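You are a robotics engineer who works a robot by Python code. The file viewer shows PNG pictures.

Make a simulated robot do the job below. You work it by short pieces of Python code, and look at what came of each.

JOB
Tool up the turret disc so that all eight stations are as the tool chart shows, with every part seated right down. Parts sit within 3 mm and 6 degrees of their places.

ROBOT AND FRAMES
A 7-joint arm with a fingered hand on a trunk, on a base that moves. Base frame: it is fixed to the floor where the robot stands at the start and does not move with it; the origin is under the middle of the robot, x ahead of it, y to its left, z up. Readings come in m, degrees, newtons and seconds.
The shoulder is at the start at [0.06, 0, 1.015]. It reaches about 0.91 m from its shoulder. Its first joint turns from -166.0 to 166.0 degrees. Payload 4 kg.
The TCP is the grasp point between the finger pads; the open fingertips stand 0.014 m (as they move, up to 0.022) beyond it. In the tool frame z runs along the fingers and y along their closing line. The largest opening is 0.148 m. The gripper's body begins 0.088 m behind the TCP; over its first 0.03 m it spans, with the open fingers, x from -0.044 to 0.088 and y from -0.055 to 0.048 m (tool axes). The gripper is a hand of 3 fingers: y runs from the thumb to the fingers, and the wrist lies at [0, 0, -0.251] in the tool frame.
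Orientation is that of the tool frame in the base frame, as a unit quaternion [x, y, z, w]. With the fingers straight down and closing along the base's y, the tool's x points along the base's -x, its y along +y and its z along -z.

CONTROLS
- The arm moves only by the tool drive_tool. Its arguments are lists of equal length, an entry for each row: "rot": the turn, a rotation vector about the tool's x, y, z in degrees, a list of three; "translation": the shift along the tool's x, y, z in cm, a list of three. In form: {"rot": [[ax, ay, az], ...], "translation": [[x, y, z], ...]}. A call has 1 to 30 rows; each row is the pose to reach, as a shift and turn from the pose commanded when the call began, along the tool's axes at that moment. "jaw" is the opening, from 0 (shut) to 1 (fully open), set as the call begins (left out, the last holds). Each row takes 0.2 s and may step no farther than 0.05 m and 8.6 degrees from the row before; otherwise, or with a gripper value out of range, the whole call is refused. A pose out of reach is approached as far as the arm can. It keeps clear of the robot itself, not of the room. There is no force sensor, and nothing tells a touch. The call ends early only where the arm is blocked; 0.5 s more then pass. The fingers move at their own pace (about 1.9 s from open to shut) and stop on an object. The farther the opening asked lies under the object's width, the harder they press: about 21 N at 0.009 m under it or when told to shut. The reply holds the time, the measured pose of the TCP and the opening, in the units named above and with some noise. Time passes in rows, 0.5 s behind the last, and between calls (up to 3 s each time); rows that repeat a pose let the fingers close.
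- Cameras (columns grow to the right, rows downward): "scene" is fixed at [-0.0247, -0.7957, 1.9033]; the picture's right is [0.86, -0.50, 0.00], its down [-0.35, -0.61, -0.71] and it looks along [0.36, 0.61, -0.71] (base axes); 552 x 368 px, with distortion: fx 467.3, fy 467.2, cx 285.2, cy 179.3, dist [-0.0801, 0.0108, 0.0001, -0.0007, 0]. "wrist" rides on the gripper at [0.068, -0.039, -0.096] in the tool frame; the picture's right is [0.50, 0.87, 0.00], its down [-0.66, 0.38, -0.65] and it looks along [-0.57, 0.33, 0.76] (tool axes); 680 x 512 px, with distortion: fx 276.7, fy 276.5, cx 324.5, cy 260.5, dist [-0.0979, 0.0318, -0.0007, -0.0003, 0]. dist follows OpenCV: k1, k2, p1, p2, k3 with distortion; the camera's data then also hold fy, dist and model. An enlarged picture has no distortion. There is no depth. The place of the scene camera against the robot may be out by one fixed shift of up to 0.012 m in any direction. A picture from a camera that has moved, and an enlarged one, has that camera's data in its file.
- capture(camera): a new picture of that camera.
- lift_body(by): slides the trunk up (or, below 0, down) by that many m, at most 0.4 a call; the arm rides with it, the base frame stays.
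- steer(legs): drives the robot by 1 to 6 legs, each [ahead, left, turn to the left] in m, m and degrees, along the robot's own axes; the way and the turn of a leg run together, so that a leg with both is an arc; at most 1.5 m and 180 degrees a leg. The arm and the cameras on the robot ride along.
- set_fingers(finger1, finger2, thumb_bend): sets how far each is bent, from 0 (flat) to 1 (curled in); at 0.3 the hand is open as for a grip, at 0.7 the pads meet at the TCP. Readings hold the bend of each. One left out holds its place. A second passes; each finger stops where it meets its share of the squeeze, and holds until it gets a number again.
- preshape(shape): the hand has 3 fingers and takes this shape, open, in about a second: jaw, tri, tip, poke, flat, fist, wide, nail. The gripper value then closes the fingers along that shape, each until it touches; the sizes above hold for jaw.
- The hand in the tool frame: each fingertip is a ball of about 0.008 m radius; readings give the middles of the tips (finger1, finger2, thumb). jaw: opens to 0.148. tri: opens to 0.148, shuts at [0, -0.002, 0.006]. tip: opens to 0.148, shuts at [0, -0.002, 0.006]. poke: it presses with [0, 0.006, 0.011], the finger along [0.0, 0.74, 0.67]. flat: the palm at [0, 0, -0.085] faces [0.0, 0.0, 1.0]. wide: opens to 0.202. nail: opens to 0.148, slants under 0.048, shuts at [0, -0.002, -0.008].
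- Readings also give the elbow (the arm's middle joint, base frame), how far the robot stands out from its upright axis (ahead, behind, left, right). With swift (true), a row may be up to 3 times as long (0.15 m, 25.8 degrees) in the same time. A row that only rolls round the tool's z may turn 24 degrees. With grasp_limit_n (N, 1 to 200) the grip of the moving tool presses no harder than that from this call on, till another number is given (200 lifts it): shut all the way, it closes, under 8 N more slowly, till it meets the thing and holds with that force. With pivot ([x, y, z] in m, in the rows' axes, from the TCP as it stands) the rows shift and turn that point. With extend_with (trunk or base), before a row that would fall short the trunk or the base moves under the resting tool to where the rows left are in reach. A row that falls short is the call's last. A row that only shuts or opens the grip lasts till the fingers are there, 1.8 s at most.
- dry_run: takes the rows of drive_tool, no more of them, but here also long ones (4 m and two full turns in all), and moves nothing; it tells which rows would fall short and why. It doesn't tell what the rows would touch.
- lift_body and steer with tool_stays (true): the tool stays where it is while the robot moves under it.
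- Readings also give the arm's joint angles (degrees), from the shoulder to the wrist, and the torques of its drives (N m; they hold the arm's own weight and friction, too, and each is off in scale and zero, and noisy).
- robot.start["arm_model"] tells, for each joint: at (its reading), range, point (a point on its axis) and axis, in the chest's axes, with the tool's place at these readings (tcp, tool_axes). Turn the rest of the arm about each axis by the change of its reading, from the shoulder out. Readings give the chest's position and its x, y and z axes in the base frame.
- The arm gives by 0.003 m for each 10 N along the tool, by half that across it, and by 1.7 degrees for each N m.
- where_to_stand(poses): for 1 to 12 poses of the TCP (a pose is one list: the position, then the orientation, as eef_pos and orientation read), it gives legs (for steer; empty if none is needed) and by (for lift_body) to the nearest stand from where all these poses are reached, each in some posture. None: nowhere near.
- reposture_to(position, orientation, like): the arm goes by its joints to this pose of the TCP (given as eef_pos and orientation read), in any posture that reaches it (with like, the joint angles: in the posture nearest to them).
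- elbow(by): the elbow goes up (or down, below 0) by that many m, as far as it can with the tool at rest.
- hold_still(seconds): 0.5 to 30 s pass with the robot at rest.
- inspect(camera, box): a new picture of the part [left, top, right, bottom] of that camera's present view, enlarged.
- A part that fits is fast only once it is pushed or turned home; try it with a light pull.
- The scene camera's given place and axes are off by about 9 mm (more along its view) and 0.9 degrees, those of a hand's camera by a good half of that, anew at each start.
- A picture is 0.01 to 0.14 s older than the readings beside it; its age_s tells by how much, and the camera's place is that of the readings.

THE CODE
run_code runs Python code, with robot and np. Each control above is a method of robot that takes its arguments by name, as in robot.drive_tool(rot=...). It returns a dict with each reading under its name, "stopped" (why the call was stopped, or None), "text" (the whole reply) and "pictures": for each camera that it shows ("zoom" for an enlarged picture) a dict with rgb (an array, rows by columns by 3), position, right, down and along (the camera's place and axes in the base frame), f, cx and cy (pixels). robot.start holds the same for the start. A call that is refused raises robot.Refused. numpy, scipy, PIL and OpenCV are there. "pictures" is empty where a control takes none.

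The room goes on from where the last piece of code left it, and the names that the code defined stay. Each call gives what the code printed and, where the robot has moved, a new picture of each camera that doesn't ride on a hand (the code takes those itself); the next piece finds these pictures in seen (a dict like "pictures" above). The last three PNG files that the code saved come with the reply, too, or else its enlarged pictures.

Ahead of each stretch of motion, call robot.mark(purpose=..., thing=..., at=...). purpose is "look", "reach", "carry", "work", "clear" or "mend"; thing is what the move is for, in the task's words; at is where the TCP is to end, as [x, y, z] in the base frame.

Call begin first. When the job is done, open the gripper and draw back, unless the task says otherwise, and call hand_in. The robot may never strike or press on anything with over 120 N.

Request:
begin()

```text
The code runs in /workdir/runs/start0.
time: 0.0
eef_pos: [0.3436, 0.1868, 1.0817]
orientation: [-0.001, 1.0, -0.001, -0.001]
opening: 0.148
shape: jaw
bend: [0.3, 0.3, 0.3]
fingertips: [[0.0709, 0.0409, 0.0063], [-0.0716, 0.0415, 0.0056], [-0.0004, -0.082, 0.0059]]
joint angles: [-28.8, -3.6, 4.6, 103.7, 0.3, 79.9, -56.7]
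joint torques: [-0.15, -4.74, 0.09, -6.47, -0.01, 0.08, 0.08]
elbow: [0.0745, 0.0106, 1.3544]
trunk travel left (down, up): [-0.45, 0.14]
robot x, y, heading: [-0.0027, 0.001, 0.1]
stands out: [0.426, 0.285, 0.335, 0.261]
chest position: [0.0004, 0.001, 1.0147]
chest axes: [[1.0, 0.0, 0.0], [0.0, 1.0, -0.0001], [0.0, 0.0001, 1.0]]
at 0 s; pictures: scene
```

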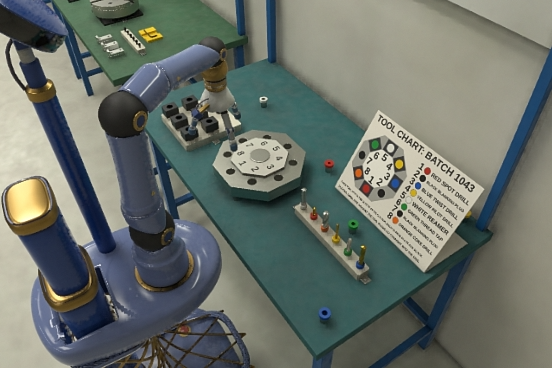

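```python
from PIL import Image
import json
print(robot.start.keys())
print({k:v for k,v in robot.start.items() if k not in ('pictures','text')})
r=robot.inspect(camera='scene',box=[330,100,500,280]); Image.fromarray(r['pictures']['zoom']['rgb']).save('a.png'); print(r['text'])
r=robot.inspect(camera='scene',box=[150,70,340,220]); Image.fromarray(r['pictures']['zoom']['rgb']).save('b.png')
r=robot.capture(camera='wrist'); Image.fromarray(r['pictures']['wrist']['rgb']).save('c.png'); print({k:v for k,v in r['pictures']['wrist'].items() if k!='rgb'})
```

```text
dict_keys(['stopped', 'text', 'time', 'eef_pos', 'orientation', 'opening', 'shape', 'bend', 'fingertips', 'joint angles', 'joint torques', 'elbow', 'trunk travel left (down, up)', 'robot x, y, heading', 'stands out', 'chest position', 'chest axes', 'pictures', 'arm_model'])
{'stopped': None, 'time': 0.0, 'eef_pos': [0.3436, 0.1868, 1.0817], 'orientation': [-0.001, 1.0, -0.001, -0.001], 'opening': 0.148, 'shape': 'jaw', 'bend': [0.3, 0.3, 0.3], 'fingertips': [[0.0709, 0.0409, 0.0063], [-0.0716, 0.0415, 0.0056], [-0.0004, -0.082, 0.0059]], 'joint angles': [-28.8, -3.6, 4.6, 103.7, 0.3, 79.9, -56.7], 'joint torques': [-0.15, -4.74, 0.09, -6.47, -0.01, 0.08, 0.08], 'elbow': [0.0745, 0.0106, 1.3544], 'trunk travel left (down, up)': [-0.45, 0.14], 'robot x, y, heading': [-0.0027, 0.001, 0.1], 'stands out': [0.426, 0.285, 0.335, 0.261], 'chest position': [0.0004, 0.001, 1.0147], 'chest axes': [[1.0, 0.0, 0.0], [0.0, 1.0, -0.0001], [0.0, 0.0001, 1.0]], 'arm_model': {'at': [-28.76, -3.64, 4.55, 103.69, 0.29, 79.95, -56.73], 'range': [[-164.0, 164.0], [-84.0, 118.0], [-147.0, 147.0], [2.0, 147.0], [-164.0, 164.0], [-115.0, 115.0], [-172.0, 172.0]], 'point': [[0.06, -0.0001, -0.1617], [0.06, -0.0001, 0.0002], [0.0544, -0.0032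, 0.101], [0.0717, 0.0096, 0.3384], [0.1621, 0.0691, 0.3563], [0.3432, 0.1879, 0.3179], [0.3432, 0.1879, 0.2479]], 'axis': [[0.0, 0.0001, -1.0], [-0.4812, 0.8766, 0.0001], [-0.0557, -0.0307, 0.998], [-0.5491, 0.8357, -0.005], [0.8234, 0.54, -0.1745], [-0.5484, 0.8362, 0.0], [0.0, 0.0, -1.0]], 'slides': [False, False, False, False, False, False, False], 'tcp': [0.3432, 0.1878, 0.0673], 'tool_axes': [[-1.0, 0.0002, 0.0], [0.0002, 1.0, 0.0], [0.0, 0.0, -1.0]]}}
2.02 times; it has an f, cx and cy of its own
{'position': array([0.2756, 0.149 , 1.177 ]), 'right': array([-4.998e-01,  8.661e-01, -3.000e-04]), 'down': array([0.6557, 0.3786, 0.6532]), 'along': array([ 0.5659,  0.3263, -0.7572]), 'f': 276.7, 'cx': 324.5, 'cy': 260.5, 'fy': 276.5, 'dist': array([-0.0979,  0.0318, -0.0007, -0.0003,  0.    ]), 'model': 'radial', 'age_s': 0.042}
at 0 s; pictures: a.png, b.png, c.png
```

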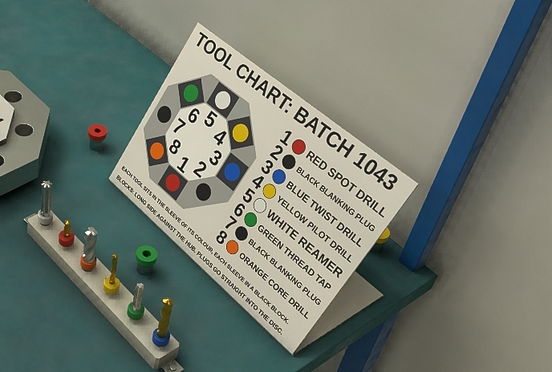

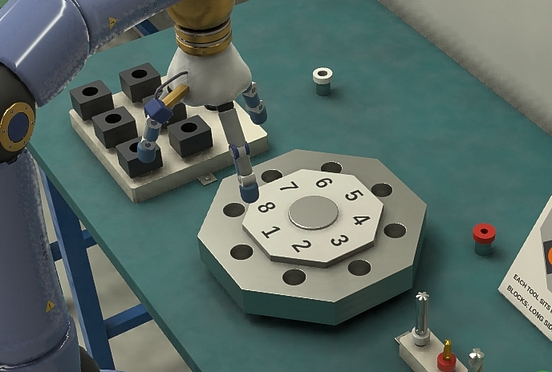

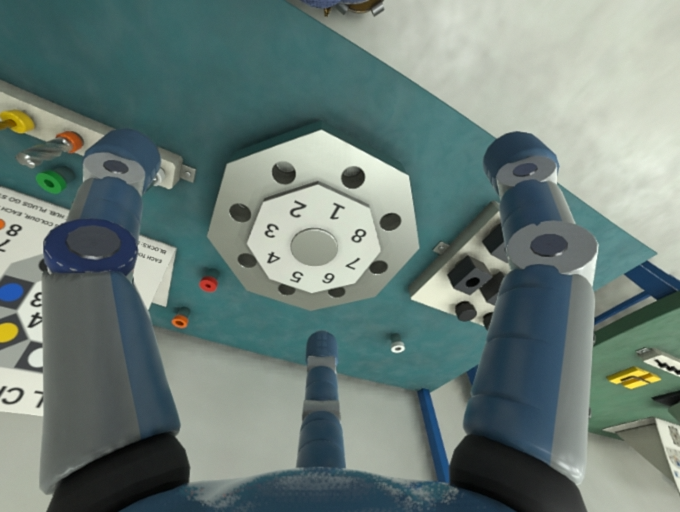

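```python
def zoom(cam,box,name=None):
    r=robot.inspect(camera=cam,box=box); p=r['pictures']['zoom']
    if name: Image.fromarray(p['rgb']).save(name)
    return p
p=zoom('scene',[335,165,450,265],'a.png'); print(p['rgb'].shape,{k:v for k,v in p.items() if k!='rgb'})
p=zoom('scene',[285,180,385,290],'b.png')
p=zoom('scene',[155,80,247,155],'c.png')
print({k:v for k,v in robot.start['pictures']['scene'].items() if k!='rgb'})
```

```text
(372, 552, 3) {'position': array([-0.0247, -0.7957,  1.9033]), 'right': array([ 0.8648, -0.5021,  0.    ]), 'down': array([-0.355 , -0.6114, -0.7072]), 'along': array([ 0.3551,  0.6116, -0.707 ]), 'f': 1717.4, 'cx': -122.8, 'cy': 53.0, 'age_s': 0.065}
{'position': array([-0.0247, -0.7957,  1.9033]), 'right': array([ 0.8648, -0.5021,  0.    ]), 'down': array([-0.355 , -0.6114, -0.7072]), 'along': array([ 0.3551,  0.6116, -0.707 ]), 'f': 467.3, 'cx': 285.2, 'cy': 179.3, 'fy': 467.2, 'dist': array([-0.0801,  0.0108,  0.0001, -0.0007,  0.    ]), 'model': 'radial', 'age_s': 0.065}
at 0 s; pictures: a.png, b.png, c.png
```

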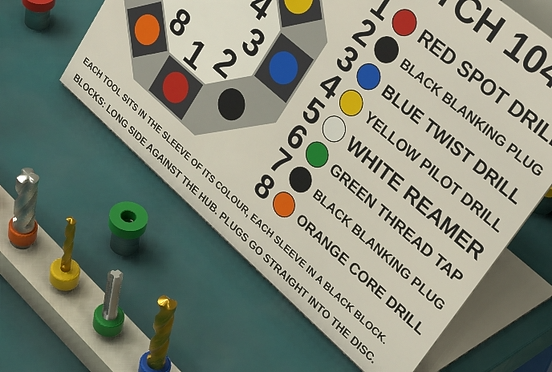

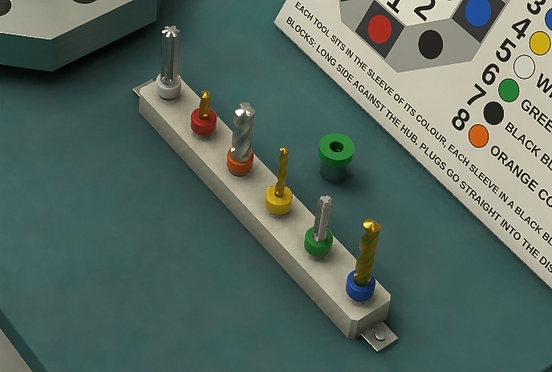

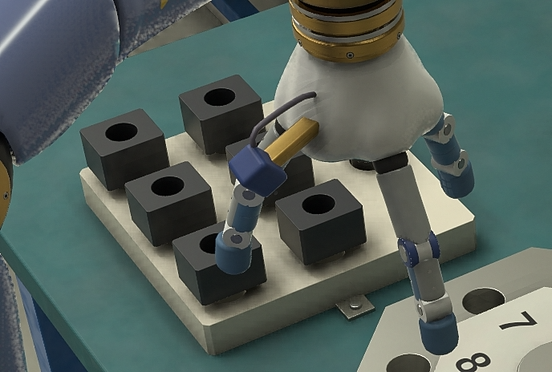

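```python
p=zoom('scene',[205,120,315,205],'a.png')
p=zoom('scene',[420,180,512,260],'b.png')
p=zoom('wrist',[190,110,440,330],'c.png');print(p['rgb'].shape,{k:v for k,v in p.items() if k!='rgb'})
```

```text
(513, 680, 3) {'position': array([0.2756, 0.149 , 1.177 ]), 'right': array([-4.998e-01,  8.661e-01, -3.000e-04]), 'down': array([0.6557, 0.3786, 0.6532]), 'along': array([ 0.5659,  0.3263, -0.7572]), 'f': 619.6, 'cx': 362.6, 'cy': 352.8, 'age_s': 0.042}
at 0 s; pictures: a.png, b.png, c.png
```

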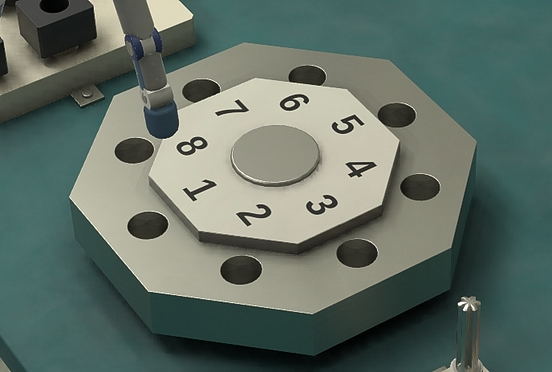

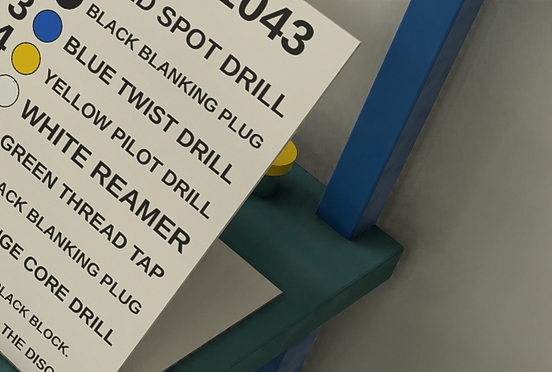

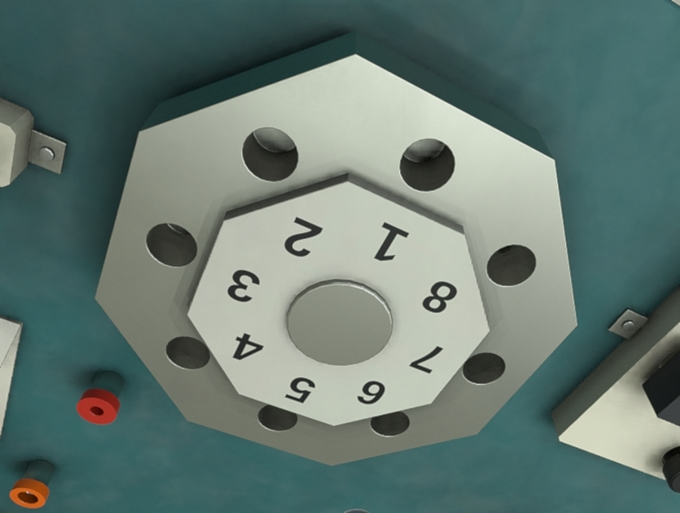

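```python
p=zoom('wrist',[380,190,530,370],'a.png')
p=zoom('wrist',[0,70,230,240],'b.png')
p=zoom('wrist',[130,230,270,350],'c.png')
```

```text
at 0 s; pictures: a.png, b.png, c.png
```

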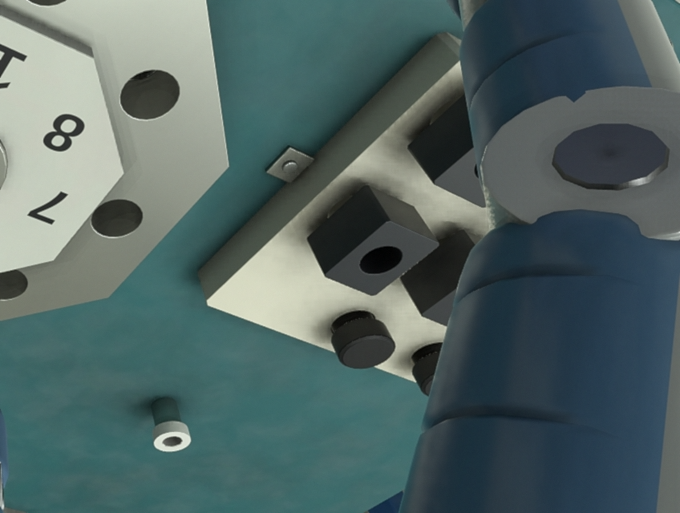

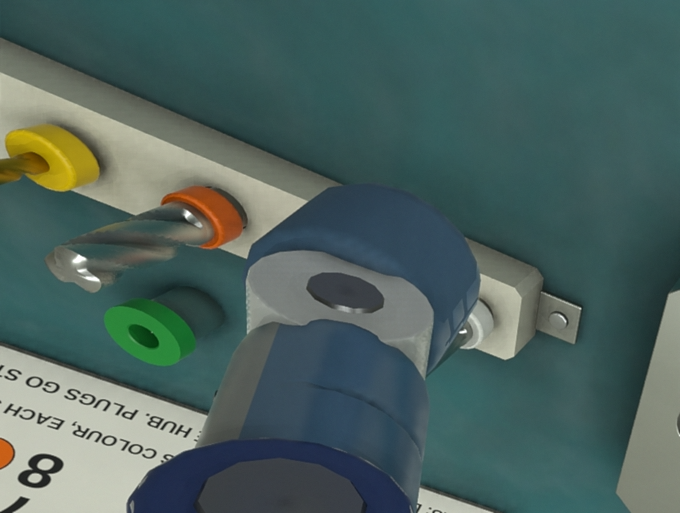

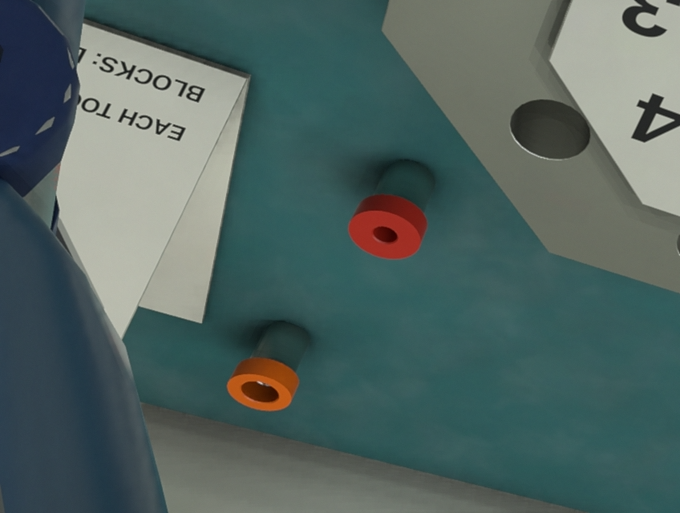

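```python
import cv2, pickle
from scipy.spatial.transform import Rotation as Rot
from scipy.optimize import least_squares
np.set_printoptions(precision=4,suppress=True,linewidth=150)
def camR(p): 
    M=np.array([p['right'],p['down'],p['along']],float).T
    U,S,Vt=np.linalg.svd(M); return U@Vt
def ray(p,u,v):
    fy=p.get('fy',p['f'])
    if 'dist' in p and p['dist'] is not None:
        K=np.array([[p['f'],0,p['cx']],[0,fy,p['cy']],[0,0,1.]])
        x,y=cv2.undistortPointsIter(np.array([[[u,v]]],float),K,np.array(p['dist'],float),None,None,(3,50,1e-9))[0,0]
    else: x,y=(u-p['cx'])/p['f'],(v-p['cy'])/fy
    d=camR(p)@np.array([x,y,1.]); return np.array(p['position'],float),d/np.linalg.norm(d)
def proj(p,X):
    X=np.atleast_2d(np.array(X,float)); c=(X-np.array(p['position']))@camR(p)
    x,y=c[:,0]/c[:,2],c[:,1]/c[:,2]
    if 'dist' in p and p['dist'] is not None:
        k1,k2,p1,p2,k3=p['dist']; r2=x*x+y*y; s=1+k1*r2+k2*r2**2+k3*r2**3
        x,y=x*s+2*p1*x*y+p2*(r2+2*x*x), y*s+p1*(r2+2*y*y)+2*p2*x*y
    return np.stack([p['f']*x+p['cx'],p.get('fy',p['f'])*y+p['cy']],1)
def hit(p,u,v,z):
    o,d=ray(p,u,v); return o+d*(z-o[2])/d[2]
def tri(*obs):
    A=np.zeros((3,3));b=np.zeros(3);rs=[]
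    for p,u,v in obs:
        o,d=ray(p,u,v);M=np.eye(3)-np.outer(d,d);A+=M;b+=M@o;rs.append((o,M))
    X=np.linalg.solve(A,b); return X,[round(1000*np.linalg.norm(M@(X-o)),1) for o,M in rs]
S1=zoom('scene',[205,120,315,205]); W1=zoom('wrist',[190,110,440,330])
hs={1:(148,225),2:(241,270),3:(357,252),4:(420,187),5:(396,115),6:(307,77),7:(201,91),8:(134,150)}
hw={1:(427,164),2:(270,154),3:(171,244),4:(188,352),5:(278,417),6:(390,422),7:(484,368),8:(511,264)}
for k in hs: print(k,*tri((S1,*hs[k]),(W1,*hw[k])))
print('cap',*tri((S1,275,152),(W1,340,324)))
S0=robot.start['pictures']['scene']; W0=robot.capture(camera='wrist')['pictures']['wrist']
for n,a,b in [('red',(329.5,163),(208.5,285)),('white',(263.5,99.5),(397.5,348.5)),('green',(353.5,223.5),(50,182))]:
    print(n,*tri((S0,*a),(W0,*b)))
```

```text
1 [0.3839 0.2585 0.8284] [np.float64(6.0), np.float64(6.0)]
2 [0.4205 0.1752 0.8356] [np.float64(6.4), np.float64(6.4)]
3 [0.5005 0.1448 0.842 ] [np.float64(6.4), np.float64(6.4)]
4 [0.5762 0.1821 0.8442] [np.float64(7.2), np.float64(7.2)]
5 [0.6009 0.2621 0.8475] [np.float64(7.8), np.float64(7.8)]
6 [0.5612 0.3369 0.8496] [np.float64(8.0), np.float64(8.0)]
7 [0.4836 0.3697 0.8437] [np.float64(8.6), np.float64(8.6)]
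8 [0.4128 0.3444 0.827 ] [np.float64(7.1), np.float64(7.1)]
cap [0.4922 0.2582 0.8578] [np.float64(6.6), np.float64(6.6)]
red [0.6976 0.142  0.8177] [np.float64(6.6), np.float64(6.6)]
white [0.654  0.545  0.8506] [np.float64(7.3), np.float64(7.3)]
green [ 0.6093 -0.1193  0.8165] [np.float64(4.2), np.float64(4.2)]
at 0 s; pictures: 014_zoom.png, 015_zoom.png
```

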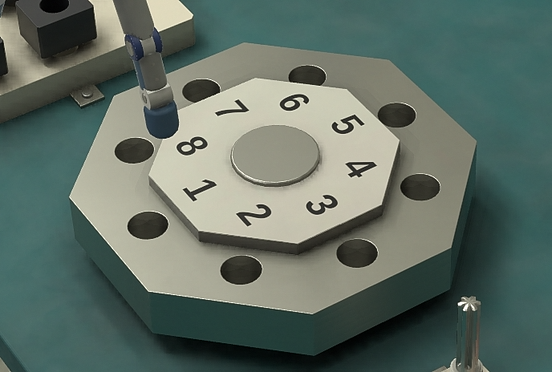

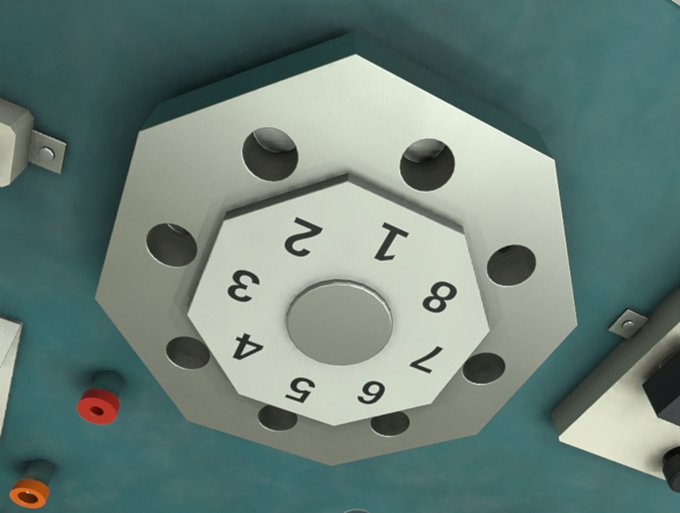

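```python
for i in range(3):
    r=robot.capture(camera='wrist'); print({k:v for k,v in r.items() if k!='pictures'}, r['pictures']['wrist']['position'], r['pictures']['wrist']['along'])
p=zoom('scene',[0,170,300,368],'a.png')
p=zoom('scene',[100,0,330,150],'b.png')
p=zoom('scene',[270,230,480,368],'c.png')
zt=0.785
for n,uv in dict(frontR=(316,354),backR=(492,231),backL=(268,59),front1=(200,200),front2=(150,128),blue=(324.5,318),yellow=(470,217)).items(): print(n,hit(S0,*uv,zt))
```

```text
{'stopped': None, 'text': 'taken', 'taken': ''} [0.2756 0.149  1.177 ] [ 0.5659  0.3263 -0.7572]
{'stopped': None, 'text': 'taken', 'taken': ''} [0.2756 0.149  1.177 ] [ 0.5659  0.3263 -0.7572]
{'stopped': None, 'text': 'taken', 'taken': ''} [0.2756 0.149  1.177 ] [ 0.5659  0.3263 -0.7572]
frontR [ 0.295  -0.3978  0.785 ]
backR [ 0.9772 -0.3457  0.785 ]
backL [0.8612 0.8873 0.785 ]
front1 [0.2498 0.2284 0.785 ]
front2 [0.2285 0.6726 0.785 ]
blue [ 0.3676 -0.3257  0.785 ]
yellow [ 0.9592 -0.269   0.785 ]
at 0 s; pictures: a.png, b.png, c.png
```

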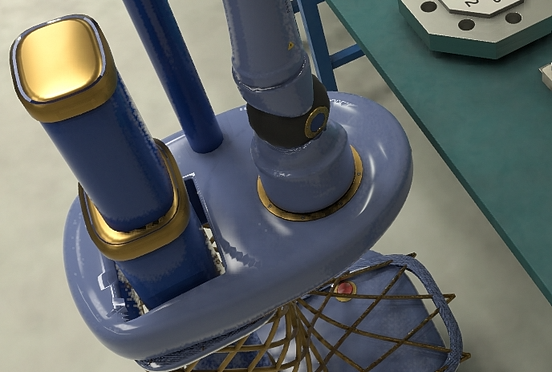

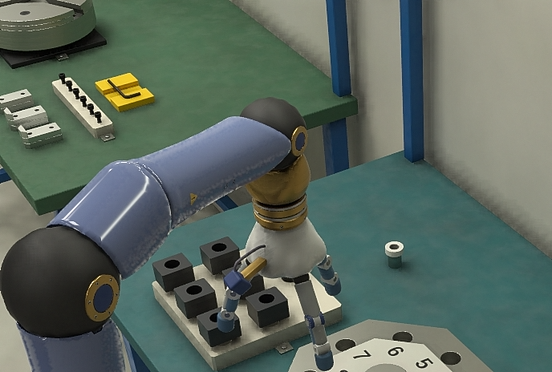

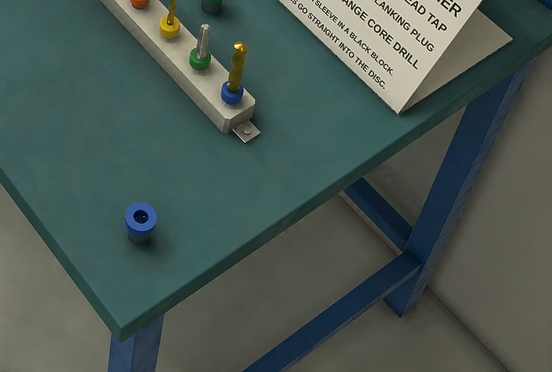

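```python
def corr(p,d):
    # d: 3 shift (camera axes, m), 3 rotation (camera axes, rad)
    R=camR(p); R2=R@Rot.from_rotvec(d[3:6]).as_matrix(); q=dict(p)
    q['position']=np.array(p['position'])+R@d[:3]; q['right'],q['down'],q['along']=R2.T; return q
# corners of the disc top and of the hub top, between stations k and k+1
oS={1:(152,306),2:(313,313),3:(449,249),4:(478,141),5:(388,59),6:(245,42),7:(113,95),8:(70,196)}
oW={1:(356,54),2:(140,131),3:(95,299),4:(187,420),5:(332,465),6:(478,434),7:(577,324),8:(555,159)}
hS={1:(200,232),2:(303,243),3:(383,205),4:(400,140),5:(347,90),6:(257,78),8:(149,177)}
hW={1:(348,181),2:(225,219),3:(188,315),4:(238,395),5:(333,426),6:(430,405),7:(489,331),8:(465,233)}
def octp(c,R,ph,k,z): a=ph+np.radians(45)*(k-1); return [c[0]+R*np.cos(a),c[1]+R*np.sin(a),z]
def res(x):
    s=corr(S1,x[:6]); w=corr(W1,x[6:12]); c=x[12:14]; z,R,ph,Ro,Rh,zh=x[14:20]; out=[]
    for P,H,O,HH in((s,hs,oS,hS),(w,hw,oW,hW)):
        for k,uv in H.items(): out+=list(proj(P,octp(c,R,ph,k,z))[0]-uv)
        for k,uv in O.items(): out+=list(proj(P,octp(c,Ro,ph,k+.5,z))[0]-uv)
        for k,uv in HH.items(): out+=list(proj(P,octp(c,Rh,ph,k+.5,zh))[0]-uv)
    out+=list(x[:3]/0.009)+list(x[3:6]/0.009)+list(x[6:9]/0.003)+list(x[9:12]/0.005)
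    return np.array(out)
x0=np.r_[np.zeros(12),0.49,0.26,0.84,0.11,np.pi,0.16,0.09,0.85]
f=least_squares(res,x0,loss='soft_l1'); print(f.x, np.degrees(f.x[16])); print(res(f.x).round(1))
J=f.jac; print(np.sqrt(np.diag(np.linalg.inv(J.T@J))))
dS=f.x[:6].copy(); dW=f.x[6:12].copy()
```

```text
[-0.0059 -0.004  -0.0014  0.0058  0.0068  0.0042 -0.0006 -0.0002  0.0004  0.0023  0.0039 -0.002   0.4955  0.26    0.8483  0.1132  3.2066  0.1592
  0.0978  0.8601] 183.7257505077293
[  0.5   0.4   0.8   0.1   0.4   1.4   0.3   0.2   0.7  -0.1   0.3  -0.3   0.5  -0.3   0.8   0.4  -2.8 -14.6   0.2   1.1   2.   -1.5  -1.6  -0.
   0.7   0.7  -0.9   0.2   1.5   0.6  -0.    1.   -0.9  -1.2  -5.2   1.   -1.1  -0.1  -0.1   0.2  -0.3  -1.1  -1.7  -0.4   0.1  -2.5   0.3   0.6
   0.3   0.2   0.7   0.8  -0.1   0.7  -0.3   0.3   0.1   0.6   0.   -0.    0.4   0.9  -0.6  -0.9  -0.5  -0.1   0.1  -1.2   0.6   0.3  -0.5   0.4
  -1.2  -0.3   0.1   0.4  -0.8  -0.    0.2  -0.6  -1.    0.7  -1.   -1.    0.7  -1.5   1.   -0.7   1.1  -2.2   0.5  -0.6  -0.2   1.5  -0.7  -0.4
  -0.2   0.6   0.8   0.5  -0.2  -0.1   0.1   0.5   0.8  -0.4]
[0.007  0.0058 0.0091 0.0032 0.0045 0.0043 0.003  0.0029 0.003  0.003  0.0044 0.0041 0.0038 0.0038 0.0045 0.001  0.0051 0.0014 0.0009 0.0045]
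at 0 s; pictures: none, as the robot has not moved
```

```python
S1c,W1c,S0c,W0c=corr(S1,dS),corr(W1,dW),corr(S0,dS),corr(W0,dW)
print('tab',*tri((S1c,87,94),(W1c,628,324)))
for n,a,b in [('red',(329.5,163),(208.5,285)),('white',(263.5,99.5),(397.5,348.5)),('green',(353.5,223.5),(50,182))]:
    print(n,*tri((S0c,*a),(W0c,*b)))
def zat(cam,X,sc=6,name=None,d=None):
    P=robot.capture(camera=cam)['pictures'][cam]; d=(dS if cam=='scene' else dW)
    u,v=proj(corr(P,d),X)[0]; H,W=P['rgb'].shape[:2]; w,h=W/sc/2,H/sc/2
    u=min(max(u,w),W-w); v=min(max(v,h),H-h)
    p=zoom(cam,[int(round(u-w)),int(round(v-h)),int(round(u+w)),int(round(v+h))],name); return p
def mosaic(ims,name,cols=2):
    ims=[i['rgb'] if isinstance(i,dict) else i for i in ims]
    H=max(i.shape[0] for i in ims);W=max(i.shape[1] for i in ims); rows=-(-len(ims)//cols)
    M=np.zeros((H*rows,W*cols,3),np.uint8)
    for k,i in enumerate(ims): M[k//cols*H:k//cols*H+i.shape[0],k%cols*W:k%cols*W+i.shape[1]]=i
    Image.fromarray(M).save(name)
A=zat('scene',[0.7,0.145,0.81]);B=zat('wrist',[0.7,0.145,0.81]);C=zat('scene',[0.61,-0.12,0.81]);D=zat('wrist',[0.61,-0.12,0.81])
mosaic([A,B,C,D],'a.png')
E=zat('scene',[0.37,0.53,0.84]);F=zat('wrist',[0.45,0.53,0.84],5);G=zat('scene',[0.654,0.545,0.82]);Hh=zat('wrist',[0.654,0.545,0.82])
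mosaic([E,F,G,Hh],'b.png')
```

```text
tab [0.4313 0.4832 0.7892] [np.float64(0.1), np.float64(0.1)]
red [0.7038 0.1461 0.8193] [np.float64(0.9), np.float64(0.9)]
white [0.6874 0.5879 0.8239] [np.float64(0.9), np.float64(0.9)]
green [ 0.6119 -0.1153  0.8208] [np.float64(1.4), np.float64(1.4)]
at 0 s; pictures: a.png, b.png
```

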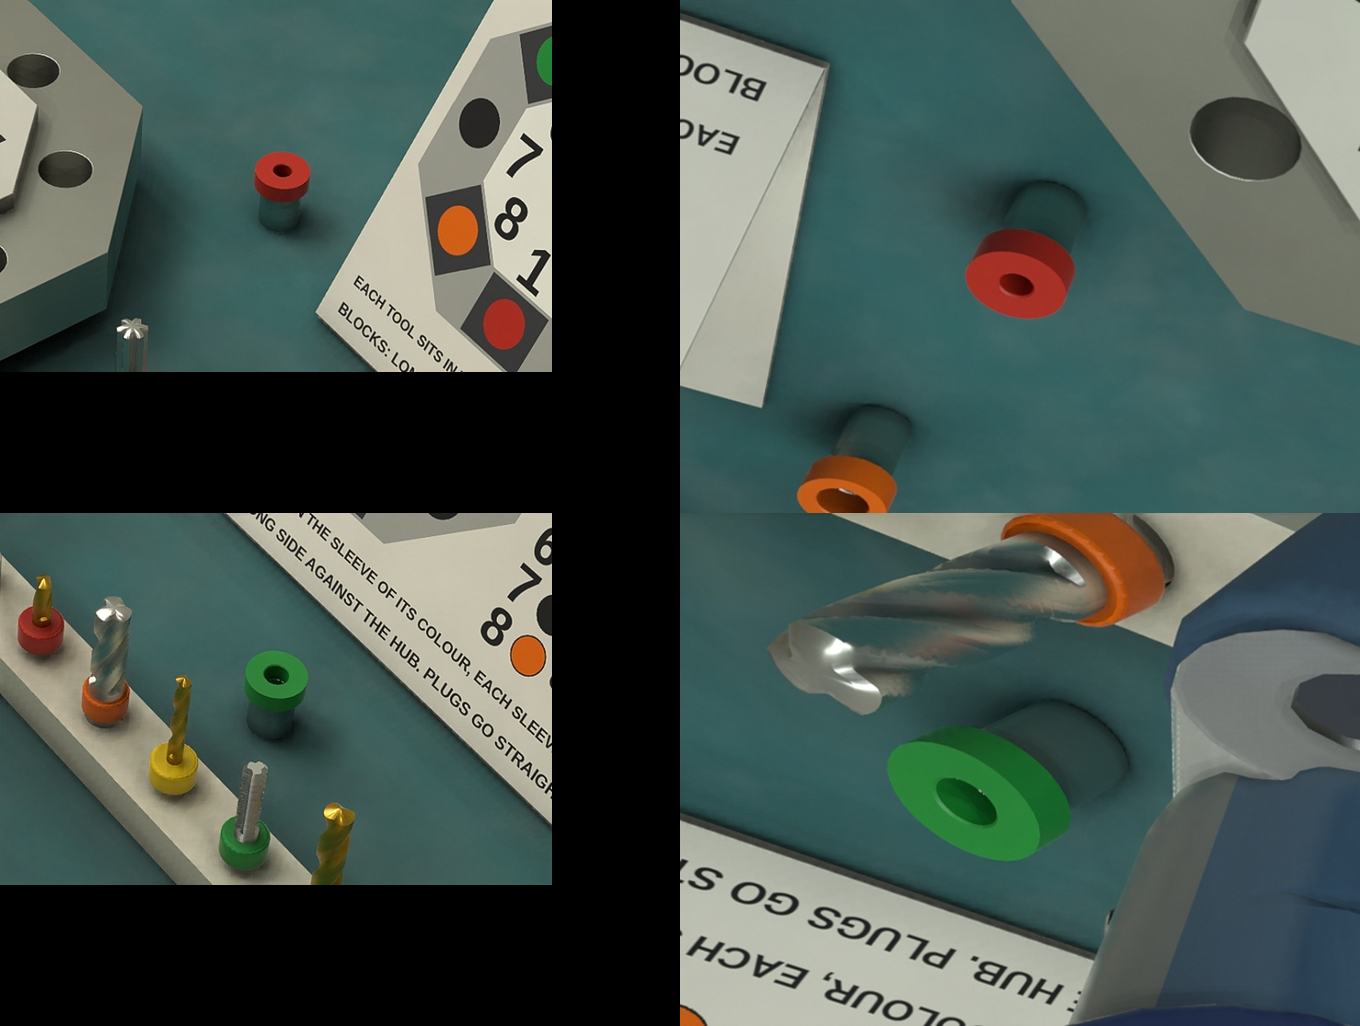

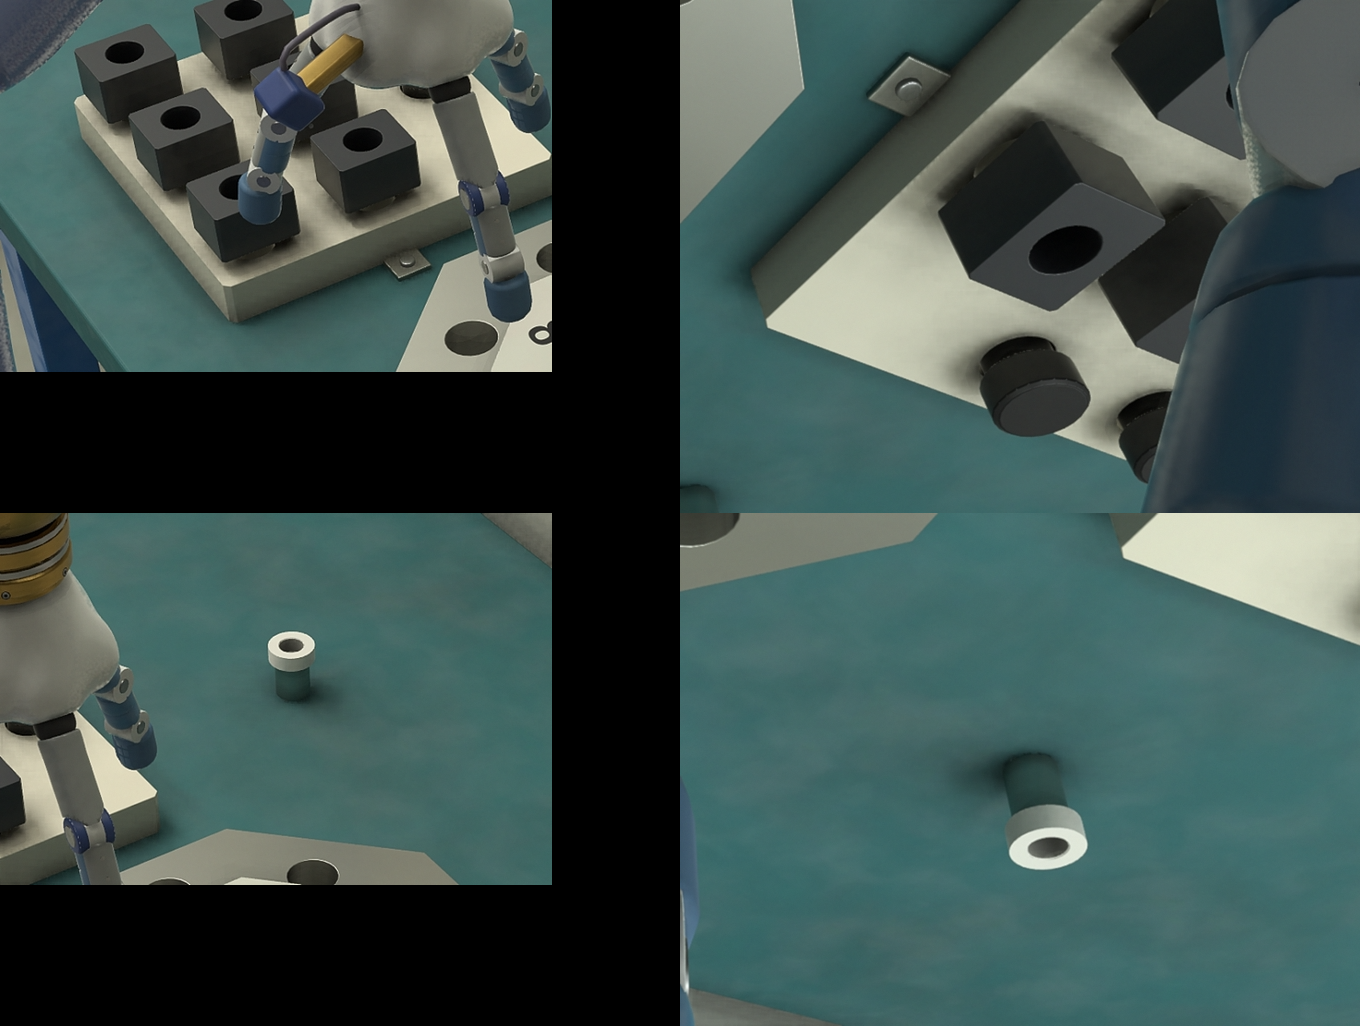

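```python
def T2(a,pa,b,pb): return tri((corr(a,dS),*pa),(corr(b,dW),*pb))
print('red top',*T2(A,(282,171),B,(1017-680,285)))
print('green top',*T2(C,(276,675-513),D,(966-680,802-513)))
print('white top',*T2(G,(291,645-513),Hh,(1048-680,847-513)))
print('block hole',*T2(E,(362,139),F,(1066-680,249)))
for a,b in [((329,171),(1080,183)),((417,144),(969,276)),((397,109),(1050,310)),((311,133),(1164,219))]: print('corner',*T2(E,a,F,(b[0]-680,b[1])))
print('tray corner',*T2(E,(551,155),F,(768-680,325)))
print('tab',*T2(E,(407,261),F,(908-680,90)))
Ec=corr(E,dS);Fc=corr(F,dW)
for z in (0.855,0.86):
  print([hit(Ec,*uv,z)[:2] for uv in [(124,52),(181,117),(238,187),(243,10),(362,139)]])
Bc=corr(B,dW)
print('red dia',np.linalg.norm(hit(Bc,966-680,277,0.822)-hit(Bc,1068-680,291,0.822)))
print('orange',hit(Bc,843-680,500,0.822))
print('plug',hit(Fc,1041-680,407,0.84),hit(Fc,1041-680,407,0.83))
I=zat('scene',[0.96,-0.27,0.81]);J_=zat('scene',[0.3676,-0.3257,0.81]);K=zat('scene',[0.52,-0.02,0.85]);L=zat('scene',[0.54,-0.2,0.85])
mosaic([I,J_,K,L],'a.png')
```

```text
red top [0.7022 0.1456 0.822 ] [np.float64(0.2), np.float64(0.2)]
green top [ 0.6119 -0.1155  0.8222] [np.float64(0.1), np.float64(0.1)]
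white top [0.6898 0.5923 0.8226] [np.float64(0.0), np.float64(0.0)]
block hole [0.4244 0.5156 0.8665] [np.float64(0.3), np.float64(0.3)]
corner [0.3835 0.4545 0.9016] [np.float64(3.4), np.float64(3.4)]
corner [0.4586 0.5133 0.8515] [np.float64(0.8), np.float64(0.8)]
corner [0.4926 0.6344 0.7871] [np.float64(0.7), np.float64(0.7)]
corner [0.3599 0.4131 0.9633] [np.float64(0.2), np.float64(0.2)]
tray corner [0.545  0.5061 0.8132] [np.float64(0.3), np.float64(0.3)]
tab [0.4322 0.4843 0.7889] [np.float64(0.8), np.float64(0.8)]
[array([0.3346, 0.691 ]), array([0.3408, 0.6077]), array([0.3449, 0.5242]), array([0.4183, 0.6958]), array([0.4291, 0.5298])]
[array([0.3329, 0.684 ]), array([0.3391, 0.601 ]), array([0.3431, 0.518 ]), array([0.4162, 0.6887]), array([0.427 , 0.5235])]
red dia 0.032050880322534114
orange [0.851  0.1196 0.822 ]
plug [0.5071 0.615  0.84  ] [0.5139 0.6288 0.83  ]
at 0 s; pictures: a.png
```

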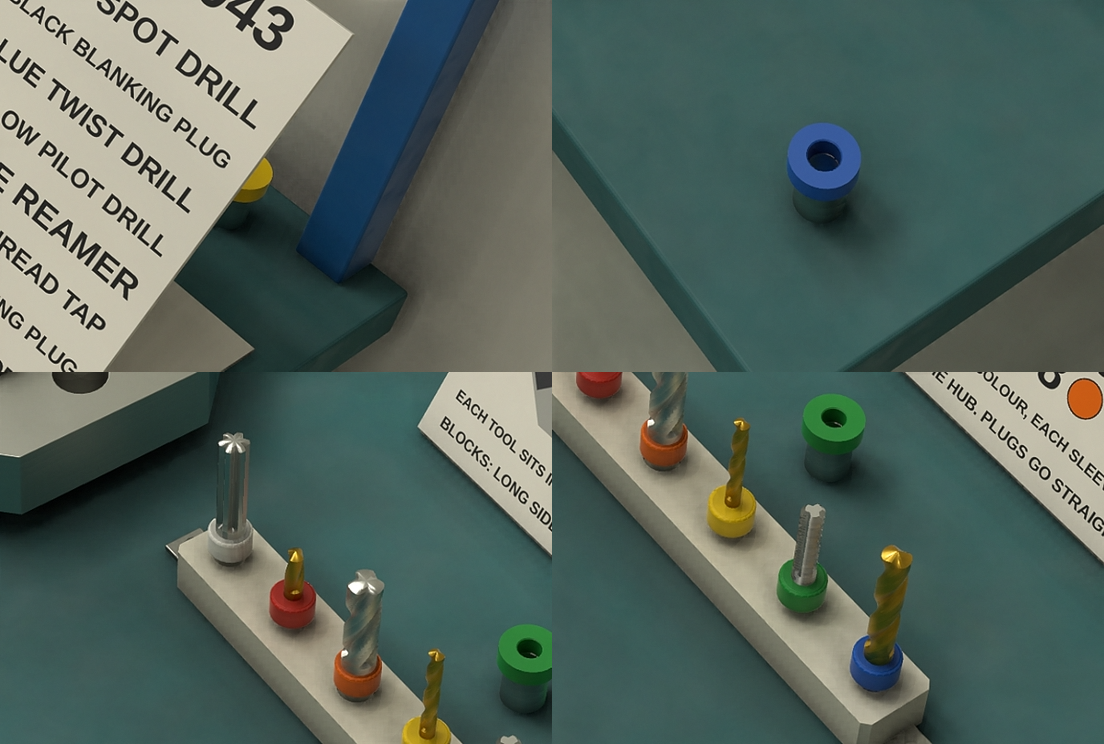

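```python
zt=0.784
Ic=corr(I,dS)
print('yellow',hit(Ic,246,174,0.822),hit(Ic,232,217,zt))
print('post',hit(Ic,297,249,zt),hit(Ic,339,282,zt),hit(Ic,372,263,zt),'table corner',hit(Ic,406,293,zt),'chart base back',hit(Ic,254,349,zt))
print('blue',hit(corr(J_,dS),824-552,155,0.822))
for n,uv in dict(chartBL=(335,188),chartBR=(425,271),frontR=(316,354),backR=(492,231),backL=(268,59),front1=(200,200),front2=(150,128)).items(): print(n,hit(S0c,*uv,zt))
print('chart from wrist',hit(Bc,828-680,66,zt),hit(Bc,763-680,406,zt))
for z in (0.95,0.98,1.0,1.02,1.05): print(z,hit(S0c,378,110,z),hit(S0c,485,189,z))
Kc=corr(K,dS);Lc=corr(L,dS)
for z in (0.83,):
  for n,P,uv in [('w',Kc,(231,533-372)),('r',Kc,(293,596-372)),('o',Kc,(359,668-372)),('y',Lc,(732-552,505-372)),('g',Lc,(803-552,581-372)),('b',Lc,(876-552,656-372))]: print(n,hit(P,*uv,z))
def Q(yaw):  # fingers down; yaw 0 = start orientation
    return (Rot.from_euler('z',yaw,degrees=True)*Rot.from_quat([0,1,0,0]))
def pose(p,yaw=0): return list(map(float,p))+list(map(float,Q(yaw).as_quat()))
print(robot.where_to_stand(poses=[pose([0.333,0.68,0.86]),pose([0.42,0.69,0.86]),pose([0.51,0.62,0.86]),pose([0.61,0.27,0.9]),pose([0.5,0.14,0.9])])['text'])
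print(robot.where_to_stand(poses=[pose([0.69,0.592,0.82])])['text'])
print(robot.where_to_stand(poses=[pose([0.851,0.12,0.82])])['text'])
print(robot.where_to_stand(poses=[pose([0.93,-0.26,0.82])])['text'])
```

```text
yellow [ 0.9426 -0.2633  0.822 ] [ 0.9466 -0.2633  0.784 ]
post [ 0.9601 -0.2974  0.784 ] [ 0.9621 -0.3251  0.784 ] [ 0.9875 -0.3249  0.784 ] table corner [ 0.9871 -0.3485  0.784 ] chart base back [ 0.8892 -0.334   0.784 ]
blue [ 0.3703 -0.3196  0.822 ]
chartBL [0.6743 0.0656 0.784 ]
chartBR [ 0.7071 -0.3416  0.784 ]
frontR [ 0.3012 -0.3883  0.784 ]
backR [ 0.9916 -0.3399  0.784 ]
backL [0.888  0.9134 0.784 ]
front1 [0.2613 0.2448 0.784 ]
front2 [0.2437 0.6956 0.784 ]
chart from wrist [0.678 0.067 0.784] [0.8656 0.0776 0.784 ]
0.95 [0.9148 0.1723 0.95  ] [ 0.9447 -0.2867  0.95  ]
0.98 [0.8852 0.1421 0.98  ] [ 0.9142 -0.3025  0.98  ]
1.0 [0.8655 0.122  1.    ] [ 0.8939 -0.3131  1.    ]
1.02 [0.8458 0.1019 1.02  ] [ 0.8735 -0.3236  1.02  ]
1.05 [0.8162 0.0717 1.05  ] [ 0.843  -0.3394  1.05  ]
w [0.5202 0.0214 0.83  ]
r [ 0.5244 -0.0312  0.83  ]
o [ 0.5268 -0.0875  0.83  ]
y [ 0.5309 -0.1399  0.83  ]
g [ 0.5338 -0.1949  0.83  ]
b [ 0.5377 -0.2473  0.83  ]
legs: [[0.15, 0.225, 0.0]]
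by: 0.1
legs: [[0.225, 0.375, 0.0]]
by: -0.2
legs: [[0.3, 0.0, 0.0], [0.0, 0.0, -15.0]]
by: 0.1
legs: [[0.6, -0.675, 0.0]]
by: 0.0
at 0 s; pictures: scene
```

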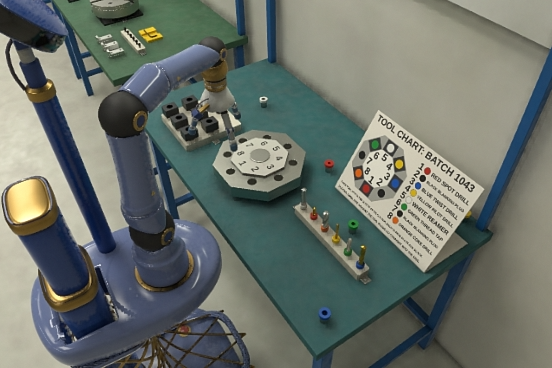

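```python
P=zoom('scene',[20,200,280,368],'a.png'); Pc=corr(P,dS)
P2=zoom('scene',[130,280,270,368],'b.png')
for z in (0.7,0.74,0.76,0.78,0.8,0.85): print(z,proj(Pc,[0.06,0,z]),proj(Pc,[0.2,0,z]))
P3=zoom('scene',[400,0,552,250],'c.png')
```

```text
0.7 [[333.073  207.6519]] [[422.57   165.2693]]
0.74 [[328.296  192.4509]] [[419.7817 149.7663]]
0.76 [[325.8313 184.6081]] [[418.3447 141.7767]]
0.78 [[323.3136 176.5967]] [[416.8779 133.6219]]
0.8 [[320.7413 168.4113]] [[415.3806 125.2967]]
0.85 [[314.0592 147.1483]] [[411.4965 103.702 ]]
at 0 s; pictures: a.png, b.png, c.png
```

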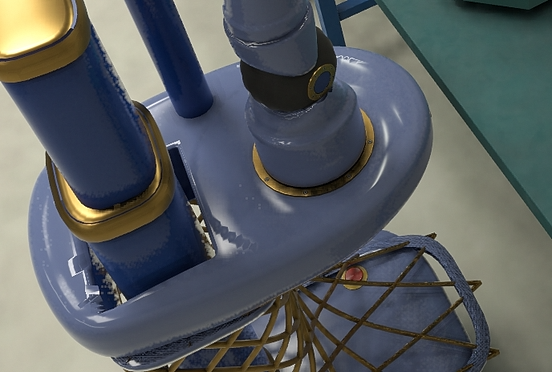

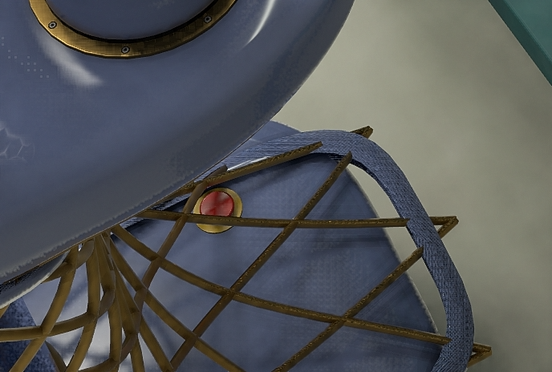

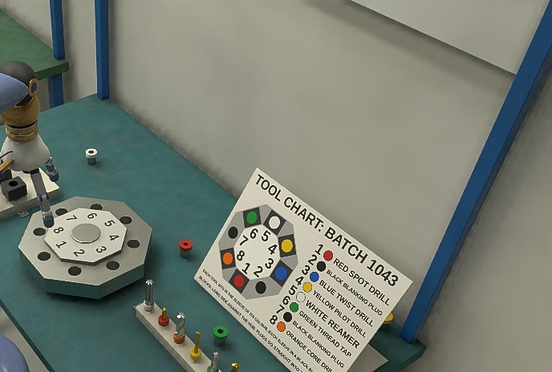

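```python
cs=[hit(Ec,*uv,0.865) for uv in [(311,133),(397,109),(417,144),(329,171)]]
print(np.array(cs)); print([ (round(np.linalg.norm(cs[i]-cs[i-1]),4), round(np.degrees(np.arctan2(*(cs[i]-cs[i-1])[1::-1])),1)) for i in range(4)])
for z in (0.80,0.83): print([hit(Pc,*uv,z)[:2] for uv in [(433,135),(415,85),(420,190),(380,232),(345,50),(250,320),(30,230)]])
print(robot.where_to_stand(poses=[pose([0.69,0.592,0.82]),pose([0.69,0.592,0.92]),pose([0.333,0.68,0.86]),pose([0.42,0.69,0.86]),pose([0.51,0.62,0.86]),pose([0.61,0.27,0.9]),pose([0.5,0.14,0.9])])['text'])
AM=robot.start['arm_model']
def fk(q):
    R=np.eye(3);t=np.zeros(3);pts=[]
    for i in range(7):
        p=np.array(AM['point'][i]);a=np.array(AM['axis'][i]);a/=np.linalg.norm(a)
        pts.append(R@p+t)
        Ri=Rot.from_rotvec(a*np.radians(q[i]-AM['at'][i])).as_matrix()
        t=R@(p-Ri@p)+t; R=R@Ri
    return R@np.array(AM['tcp'])+t, R@np.array(AM['tool_axes']).T, np.array(pts)
print(fk([0,0,0,0,0,0,0]))
print(fk([0,90,0,2,0,90,0]))
```

```text
[[0.4002 0.5386 0.865 ]
 [0.4559 0.5341 0.865 ]
 [0.4518 0.4956 0.865 ]
 [0.3947 0.4983 0.865 ]]
[(np.float64(0.0407), np.float64(82.2)), (np.float64(0.0559), np.float64(-4.6)), (np.float64(0.0388), np.float64(-96.2)), (np.float64(0.0571), np.float64(177.3))]
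[array([ 0.2144, -0.0276]), array([0.2292, 0.066 ]), array([ 0.1619, -0.0991]), array([ 0.0918, -0.1297]), array([0.1657, 0.1809]), array([-0.0881, -0.1593]), array([-0.2948,  0.1016])]
[array([ 0.2078, -0.0483]), array([0.2222, 0.0427]), array([ 0.1567, -0.1179]), array([ 0.0885, -0.1476]), array([0.1604, 0.1546]), array([-0.0865, -0.1764]), array([-0.2876,  0.0774])]
legs: [[0.15, 0.375, 0.0], [0.0, 0.0, 15.0]]
by: 0.1
(array([ 0.06  , -0.0001,  0.9108]), array([[-0.0001, -1.    , -0.0001],
       [ 1.    , -0.0001, -0.    ],
       [ 0.    , -0.0001,  1.    ]]), array([[ 0.06  , -0.0001, -0.1617],
       [ 0.06  , -0.0001,  0.0002],
       [ 0.06  , -0.0001,  0.1012],
       [ 0.0965, -0.0001,  0.3368],
       [ 0.06  , -0.0001,  0.4402],
       [ 0.06  , -0.0001,  0.6602],
       [ 0.06  , -0.0001,  0.7302]]))
(array([ 0.7122,  0.    , -0.2615]), array([[-0.0002,  0.9994, -0.0348],
       [ 1.    ,  0.0002,  0.0002],
       [ 0.0002, -0.0348, -0.9994]]), array([[ 0.06  , -0.0001, -0.1617],
       [ 0.06  , -0.0001,  0.0002],
       [ 0.161 , -0.0001,  0.0002],
       [ 0.3966, -0.0001, -0.0363],
       [ 0.5012, -0.0001, -0.0034],
       [ 0.7211,  0.    , -0.0111],
       [ 0.7186,  0.    , -0.081 ]]))
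at 0 s; pictures: scene
```

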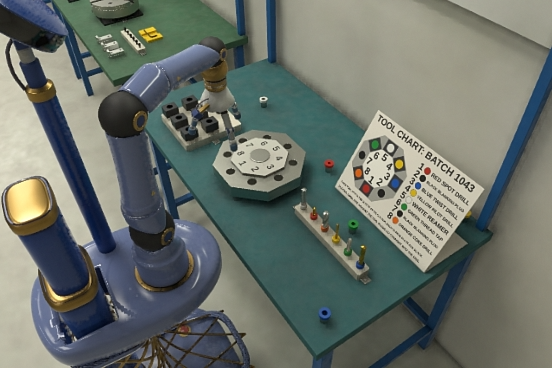

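```python
LOG=[]
def upd(r):
    global ST
    ST=r; LOG.append({k:v for k,v in r.items() if k not in('pictures','text')}); return r
def show(r=None):
    r=r or ST
    print({k:r[k] for k in ('stopped','time','eef_pos','orientation','opening','bend','fingertips','joint angles','joint torques','robot x, y, heading','chest position') if k in r})
VIEWS={}
# sharp views of the disc from the start pose, for calibration
DC=np.array([0.4955,0.26]);DZ=0.8483;DR=0.1132;DPH=3.2066
def stn(k,z=None): return np.array(octp(DC,DR,DPH,k,DZ if z is None else z))
VIEWS['v0']=[zat('wrist',stn(k)) for k in range(1,9)]+[zat('wrist',[*DC,0.865])]
VIEWS['s0']=[zat('scene',stn(k)) for k in range(1,9)]
robot.mark(purpose='reach',thing='black block',at=[0.384,0.597,1.18])
show(upd(robot.lift_body(by=0.1)))
VIEWS['v1']=[zat('wrist',stn(k)) for k in range(1,9)]+[zat('wrist',[*DC,0.865])]
show(upd(robot.steer(legs=[[0.04,0.41,0]])))
print(ST['text'])
W2=robot.capture(camera='wrist')['pictures']['wrist']; Image.fromarray(W2['rgb']).save('a.png'); print({k:v for k,v in W2.items() if k!='rgb'})
```

```text
{'stopped': None, 'time': 1.8, 'eef_pos': [0.343, 0.1878, 1.1804], 'orientation': [-0.001, 1.0, -0.001, -0.001], 'opening': 0.148, 'bend': [0.3, 0.3, 0.3], 'fingertips': [[0.0709, 0.0409, 0.0063], [-0.0716, 0.0415, 0.0056], [-0.0004, -0.082, 0.0059]], 'joint angles': [-28.7, -3.6, 4.7, 103.7, 0.3, 79.9, -56.7], 'joint torques': [-0.14, -5.29, -0.02, -6.79, -0.01, 0.11, 0.05], 'robot x, y, heading': [-0.0027, 0.001, 0.1], 'chest position': [-0.0004, -0.0004, 1.1148]}
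{'stopped': None, 'time': 4.9, 'eef_pos': [0.3818, 0.5959, 1.1815], 'orientation': [-0.002, 1.0, 0.0, 0.001], 'opening': 0.148, 'bend': [0.3, 0.3, 0.3], 'fingertips': [[0.0709, 0.0409, 0.0063], [-0.0716, 0.0415, 0.0056], [-0.0004, -0.082, 0.0059]], 'joint angles': [-28.7, -3.6, 4.6, 103.6, 0.3, 80.0, -56.7], 'joint torques': [0.01, -4.92, -0.08, -6.32, 0.06, 0.0, 0.01], 'robot x, y, heading': [0.0416, 0.4079, -0.0], 'chest position': [0.0394, 0.4069, 1.1143]}
time: 4.9
eef_pos: [0.3818, 0.5959, 1.1815]
orientation: [-0.002, 1.0, 0.0, 0.001]
opening: 0.148
shape: jaw
bend: [0.3, 0.3, 0.3]
fingertips: [[0.0709, 0.0409, 0.0063], [-0.0716, 0.0415, 0.0056], [-0.0004, -0.082, 0.0059]]
joint angles: [-28.7, -3.6, 4.6, 103.6, 0.3, 80.0, -56.7]
joint torques: [0.01, -4.92, -0.08, -6.32, 0.06, 0.0, 0.01]
elbow: [0.115, 0.4164, 1.45]
trunk travel left (down, up): [-0.55, 0.04]
robot x, y, heading: [0.0416, 0.4079, -0.0]
stands out: [0.426, 0.305, 0.334, 0.3]
chest position: [0.0394, 0.4069, 1.1143]
chest axes: [[1.0, 0.006, 0.0], [-0.006, 1.0, 0.0005], [0.0, -0.0005, 1.0]]
{'position': array([0.3142, 0.5577, 1.278 ]), 'right': array([-0.5054,  0.8629,  0.0003]), 'down': array([0.653 , 0.3822, 0.6538]), 'along': array([ 0.5641,  0.3306, -0.7566]), 'f': 276.7, 'cx': 324.5, 'cy': 260.5, 'fy': 276.5, 'dist': array([-0.0979,  0.0318, -0.0007, -0.0003,  0.    ]), 'model': 'radial', 'age_s': 0.028}
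at 5 s; pictures: scene, a.png
```

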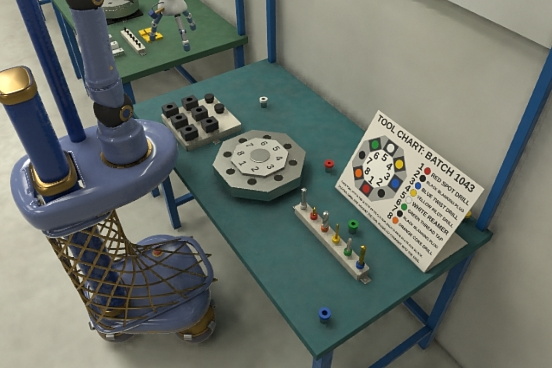

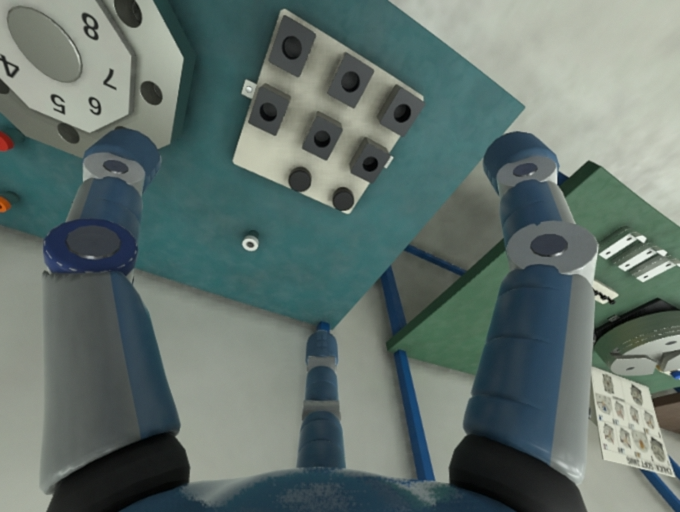

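```python
W2c=corr(W2,dW)
BL={}
for n,uv in dict(a=(292,47),b=(350,81),c=(402,112),d=(268,111),e=(322,138),f=(370,162)).items(): BL[n]=hit(W2c,*uv,0.865); print(n,BL[n])
PL={n:hit(W2c,*uv,0.84) for n,uv in dict(p=(300,180),q=(343,199)).items()}; print(PL)
VIEWS['v2']=[zat('wrist',BL[n]) for n in 'abcdef']+[zat('wrist',(PL['p']+PL['q'])/2)]+[zat('wrist',stn(k)) for k in (6,7,8)]+[zat('wrist',[0.69,0.592,0.81])]
mosaic([VIEWS['v2'][i] for i in (0,3,5,6)],'a.png')
VIEWS['s1']=[zat('scene',BL['e']),zat('scene',BL['a']),zat('scene',PL['p']),zat('scene',[0.69,0.592,0.81])]
mosaic(VIEWS['s1'],'b.png')
```

```text
a [0.3442 0.5298 0.865 ]
b [0.3392 0.6111 0.865 ]
c [0.3332 0.6932 0.865 ]
d [0.4263 0.5343 0.865 ]
e [0.4207 0.6168 0.865 ]
f [0.4141 0.6975 0.865 ]
{'p': array([0.5055, 0.6233, 0.84  ]), 'q': array([0.4988, 0.7049, 0.84  ])}
at 5 s; pictures: a.png, b.png
```

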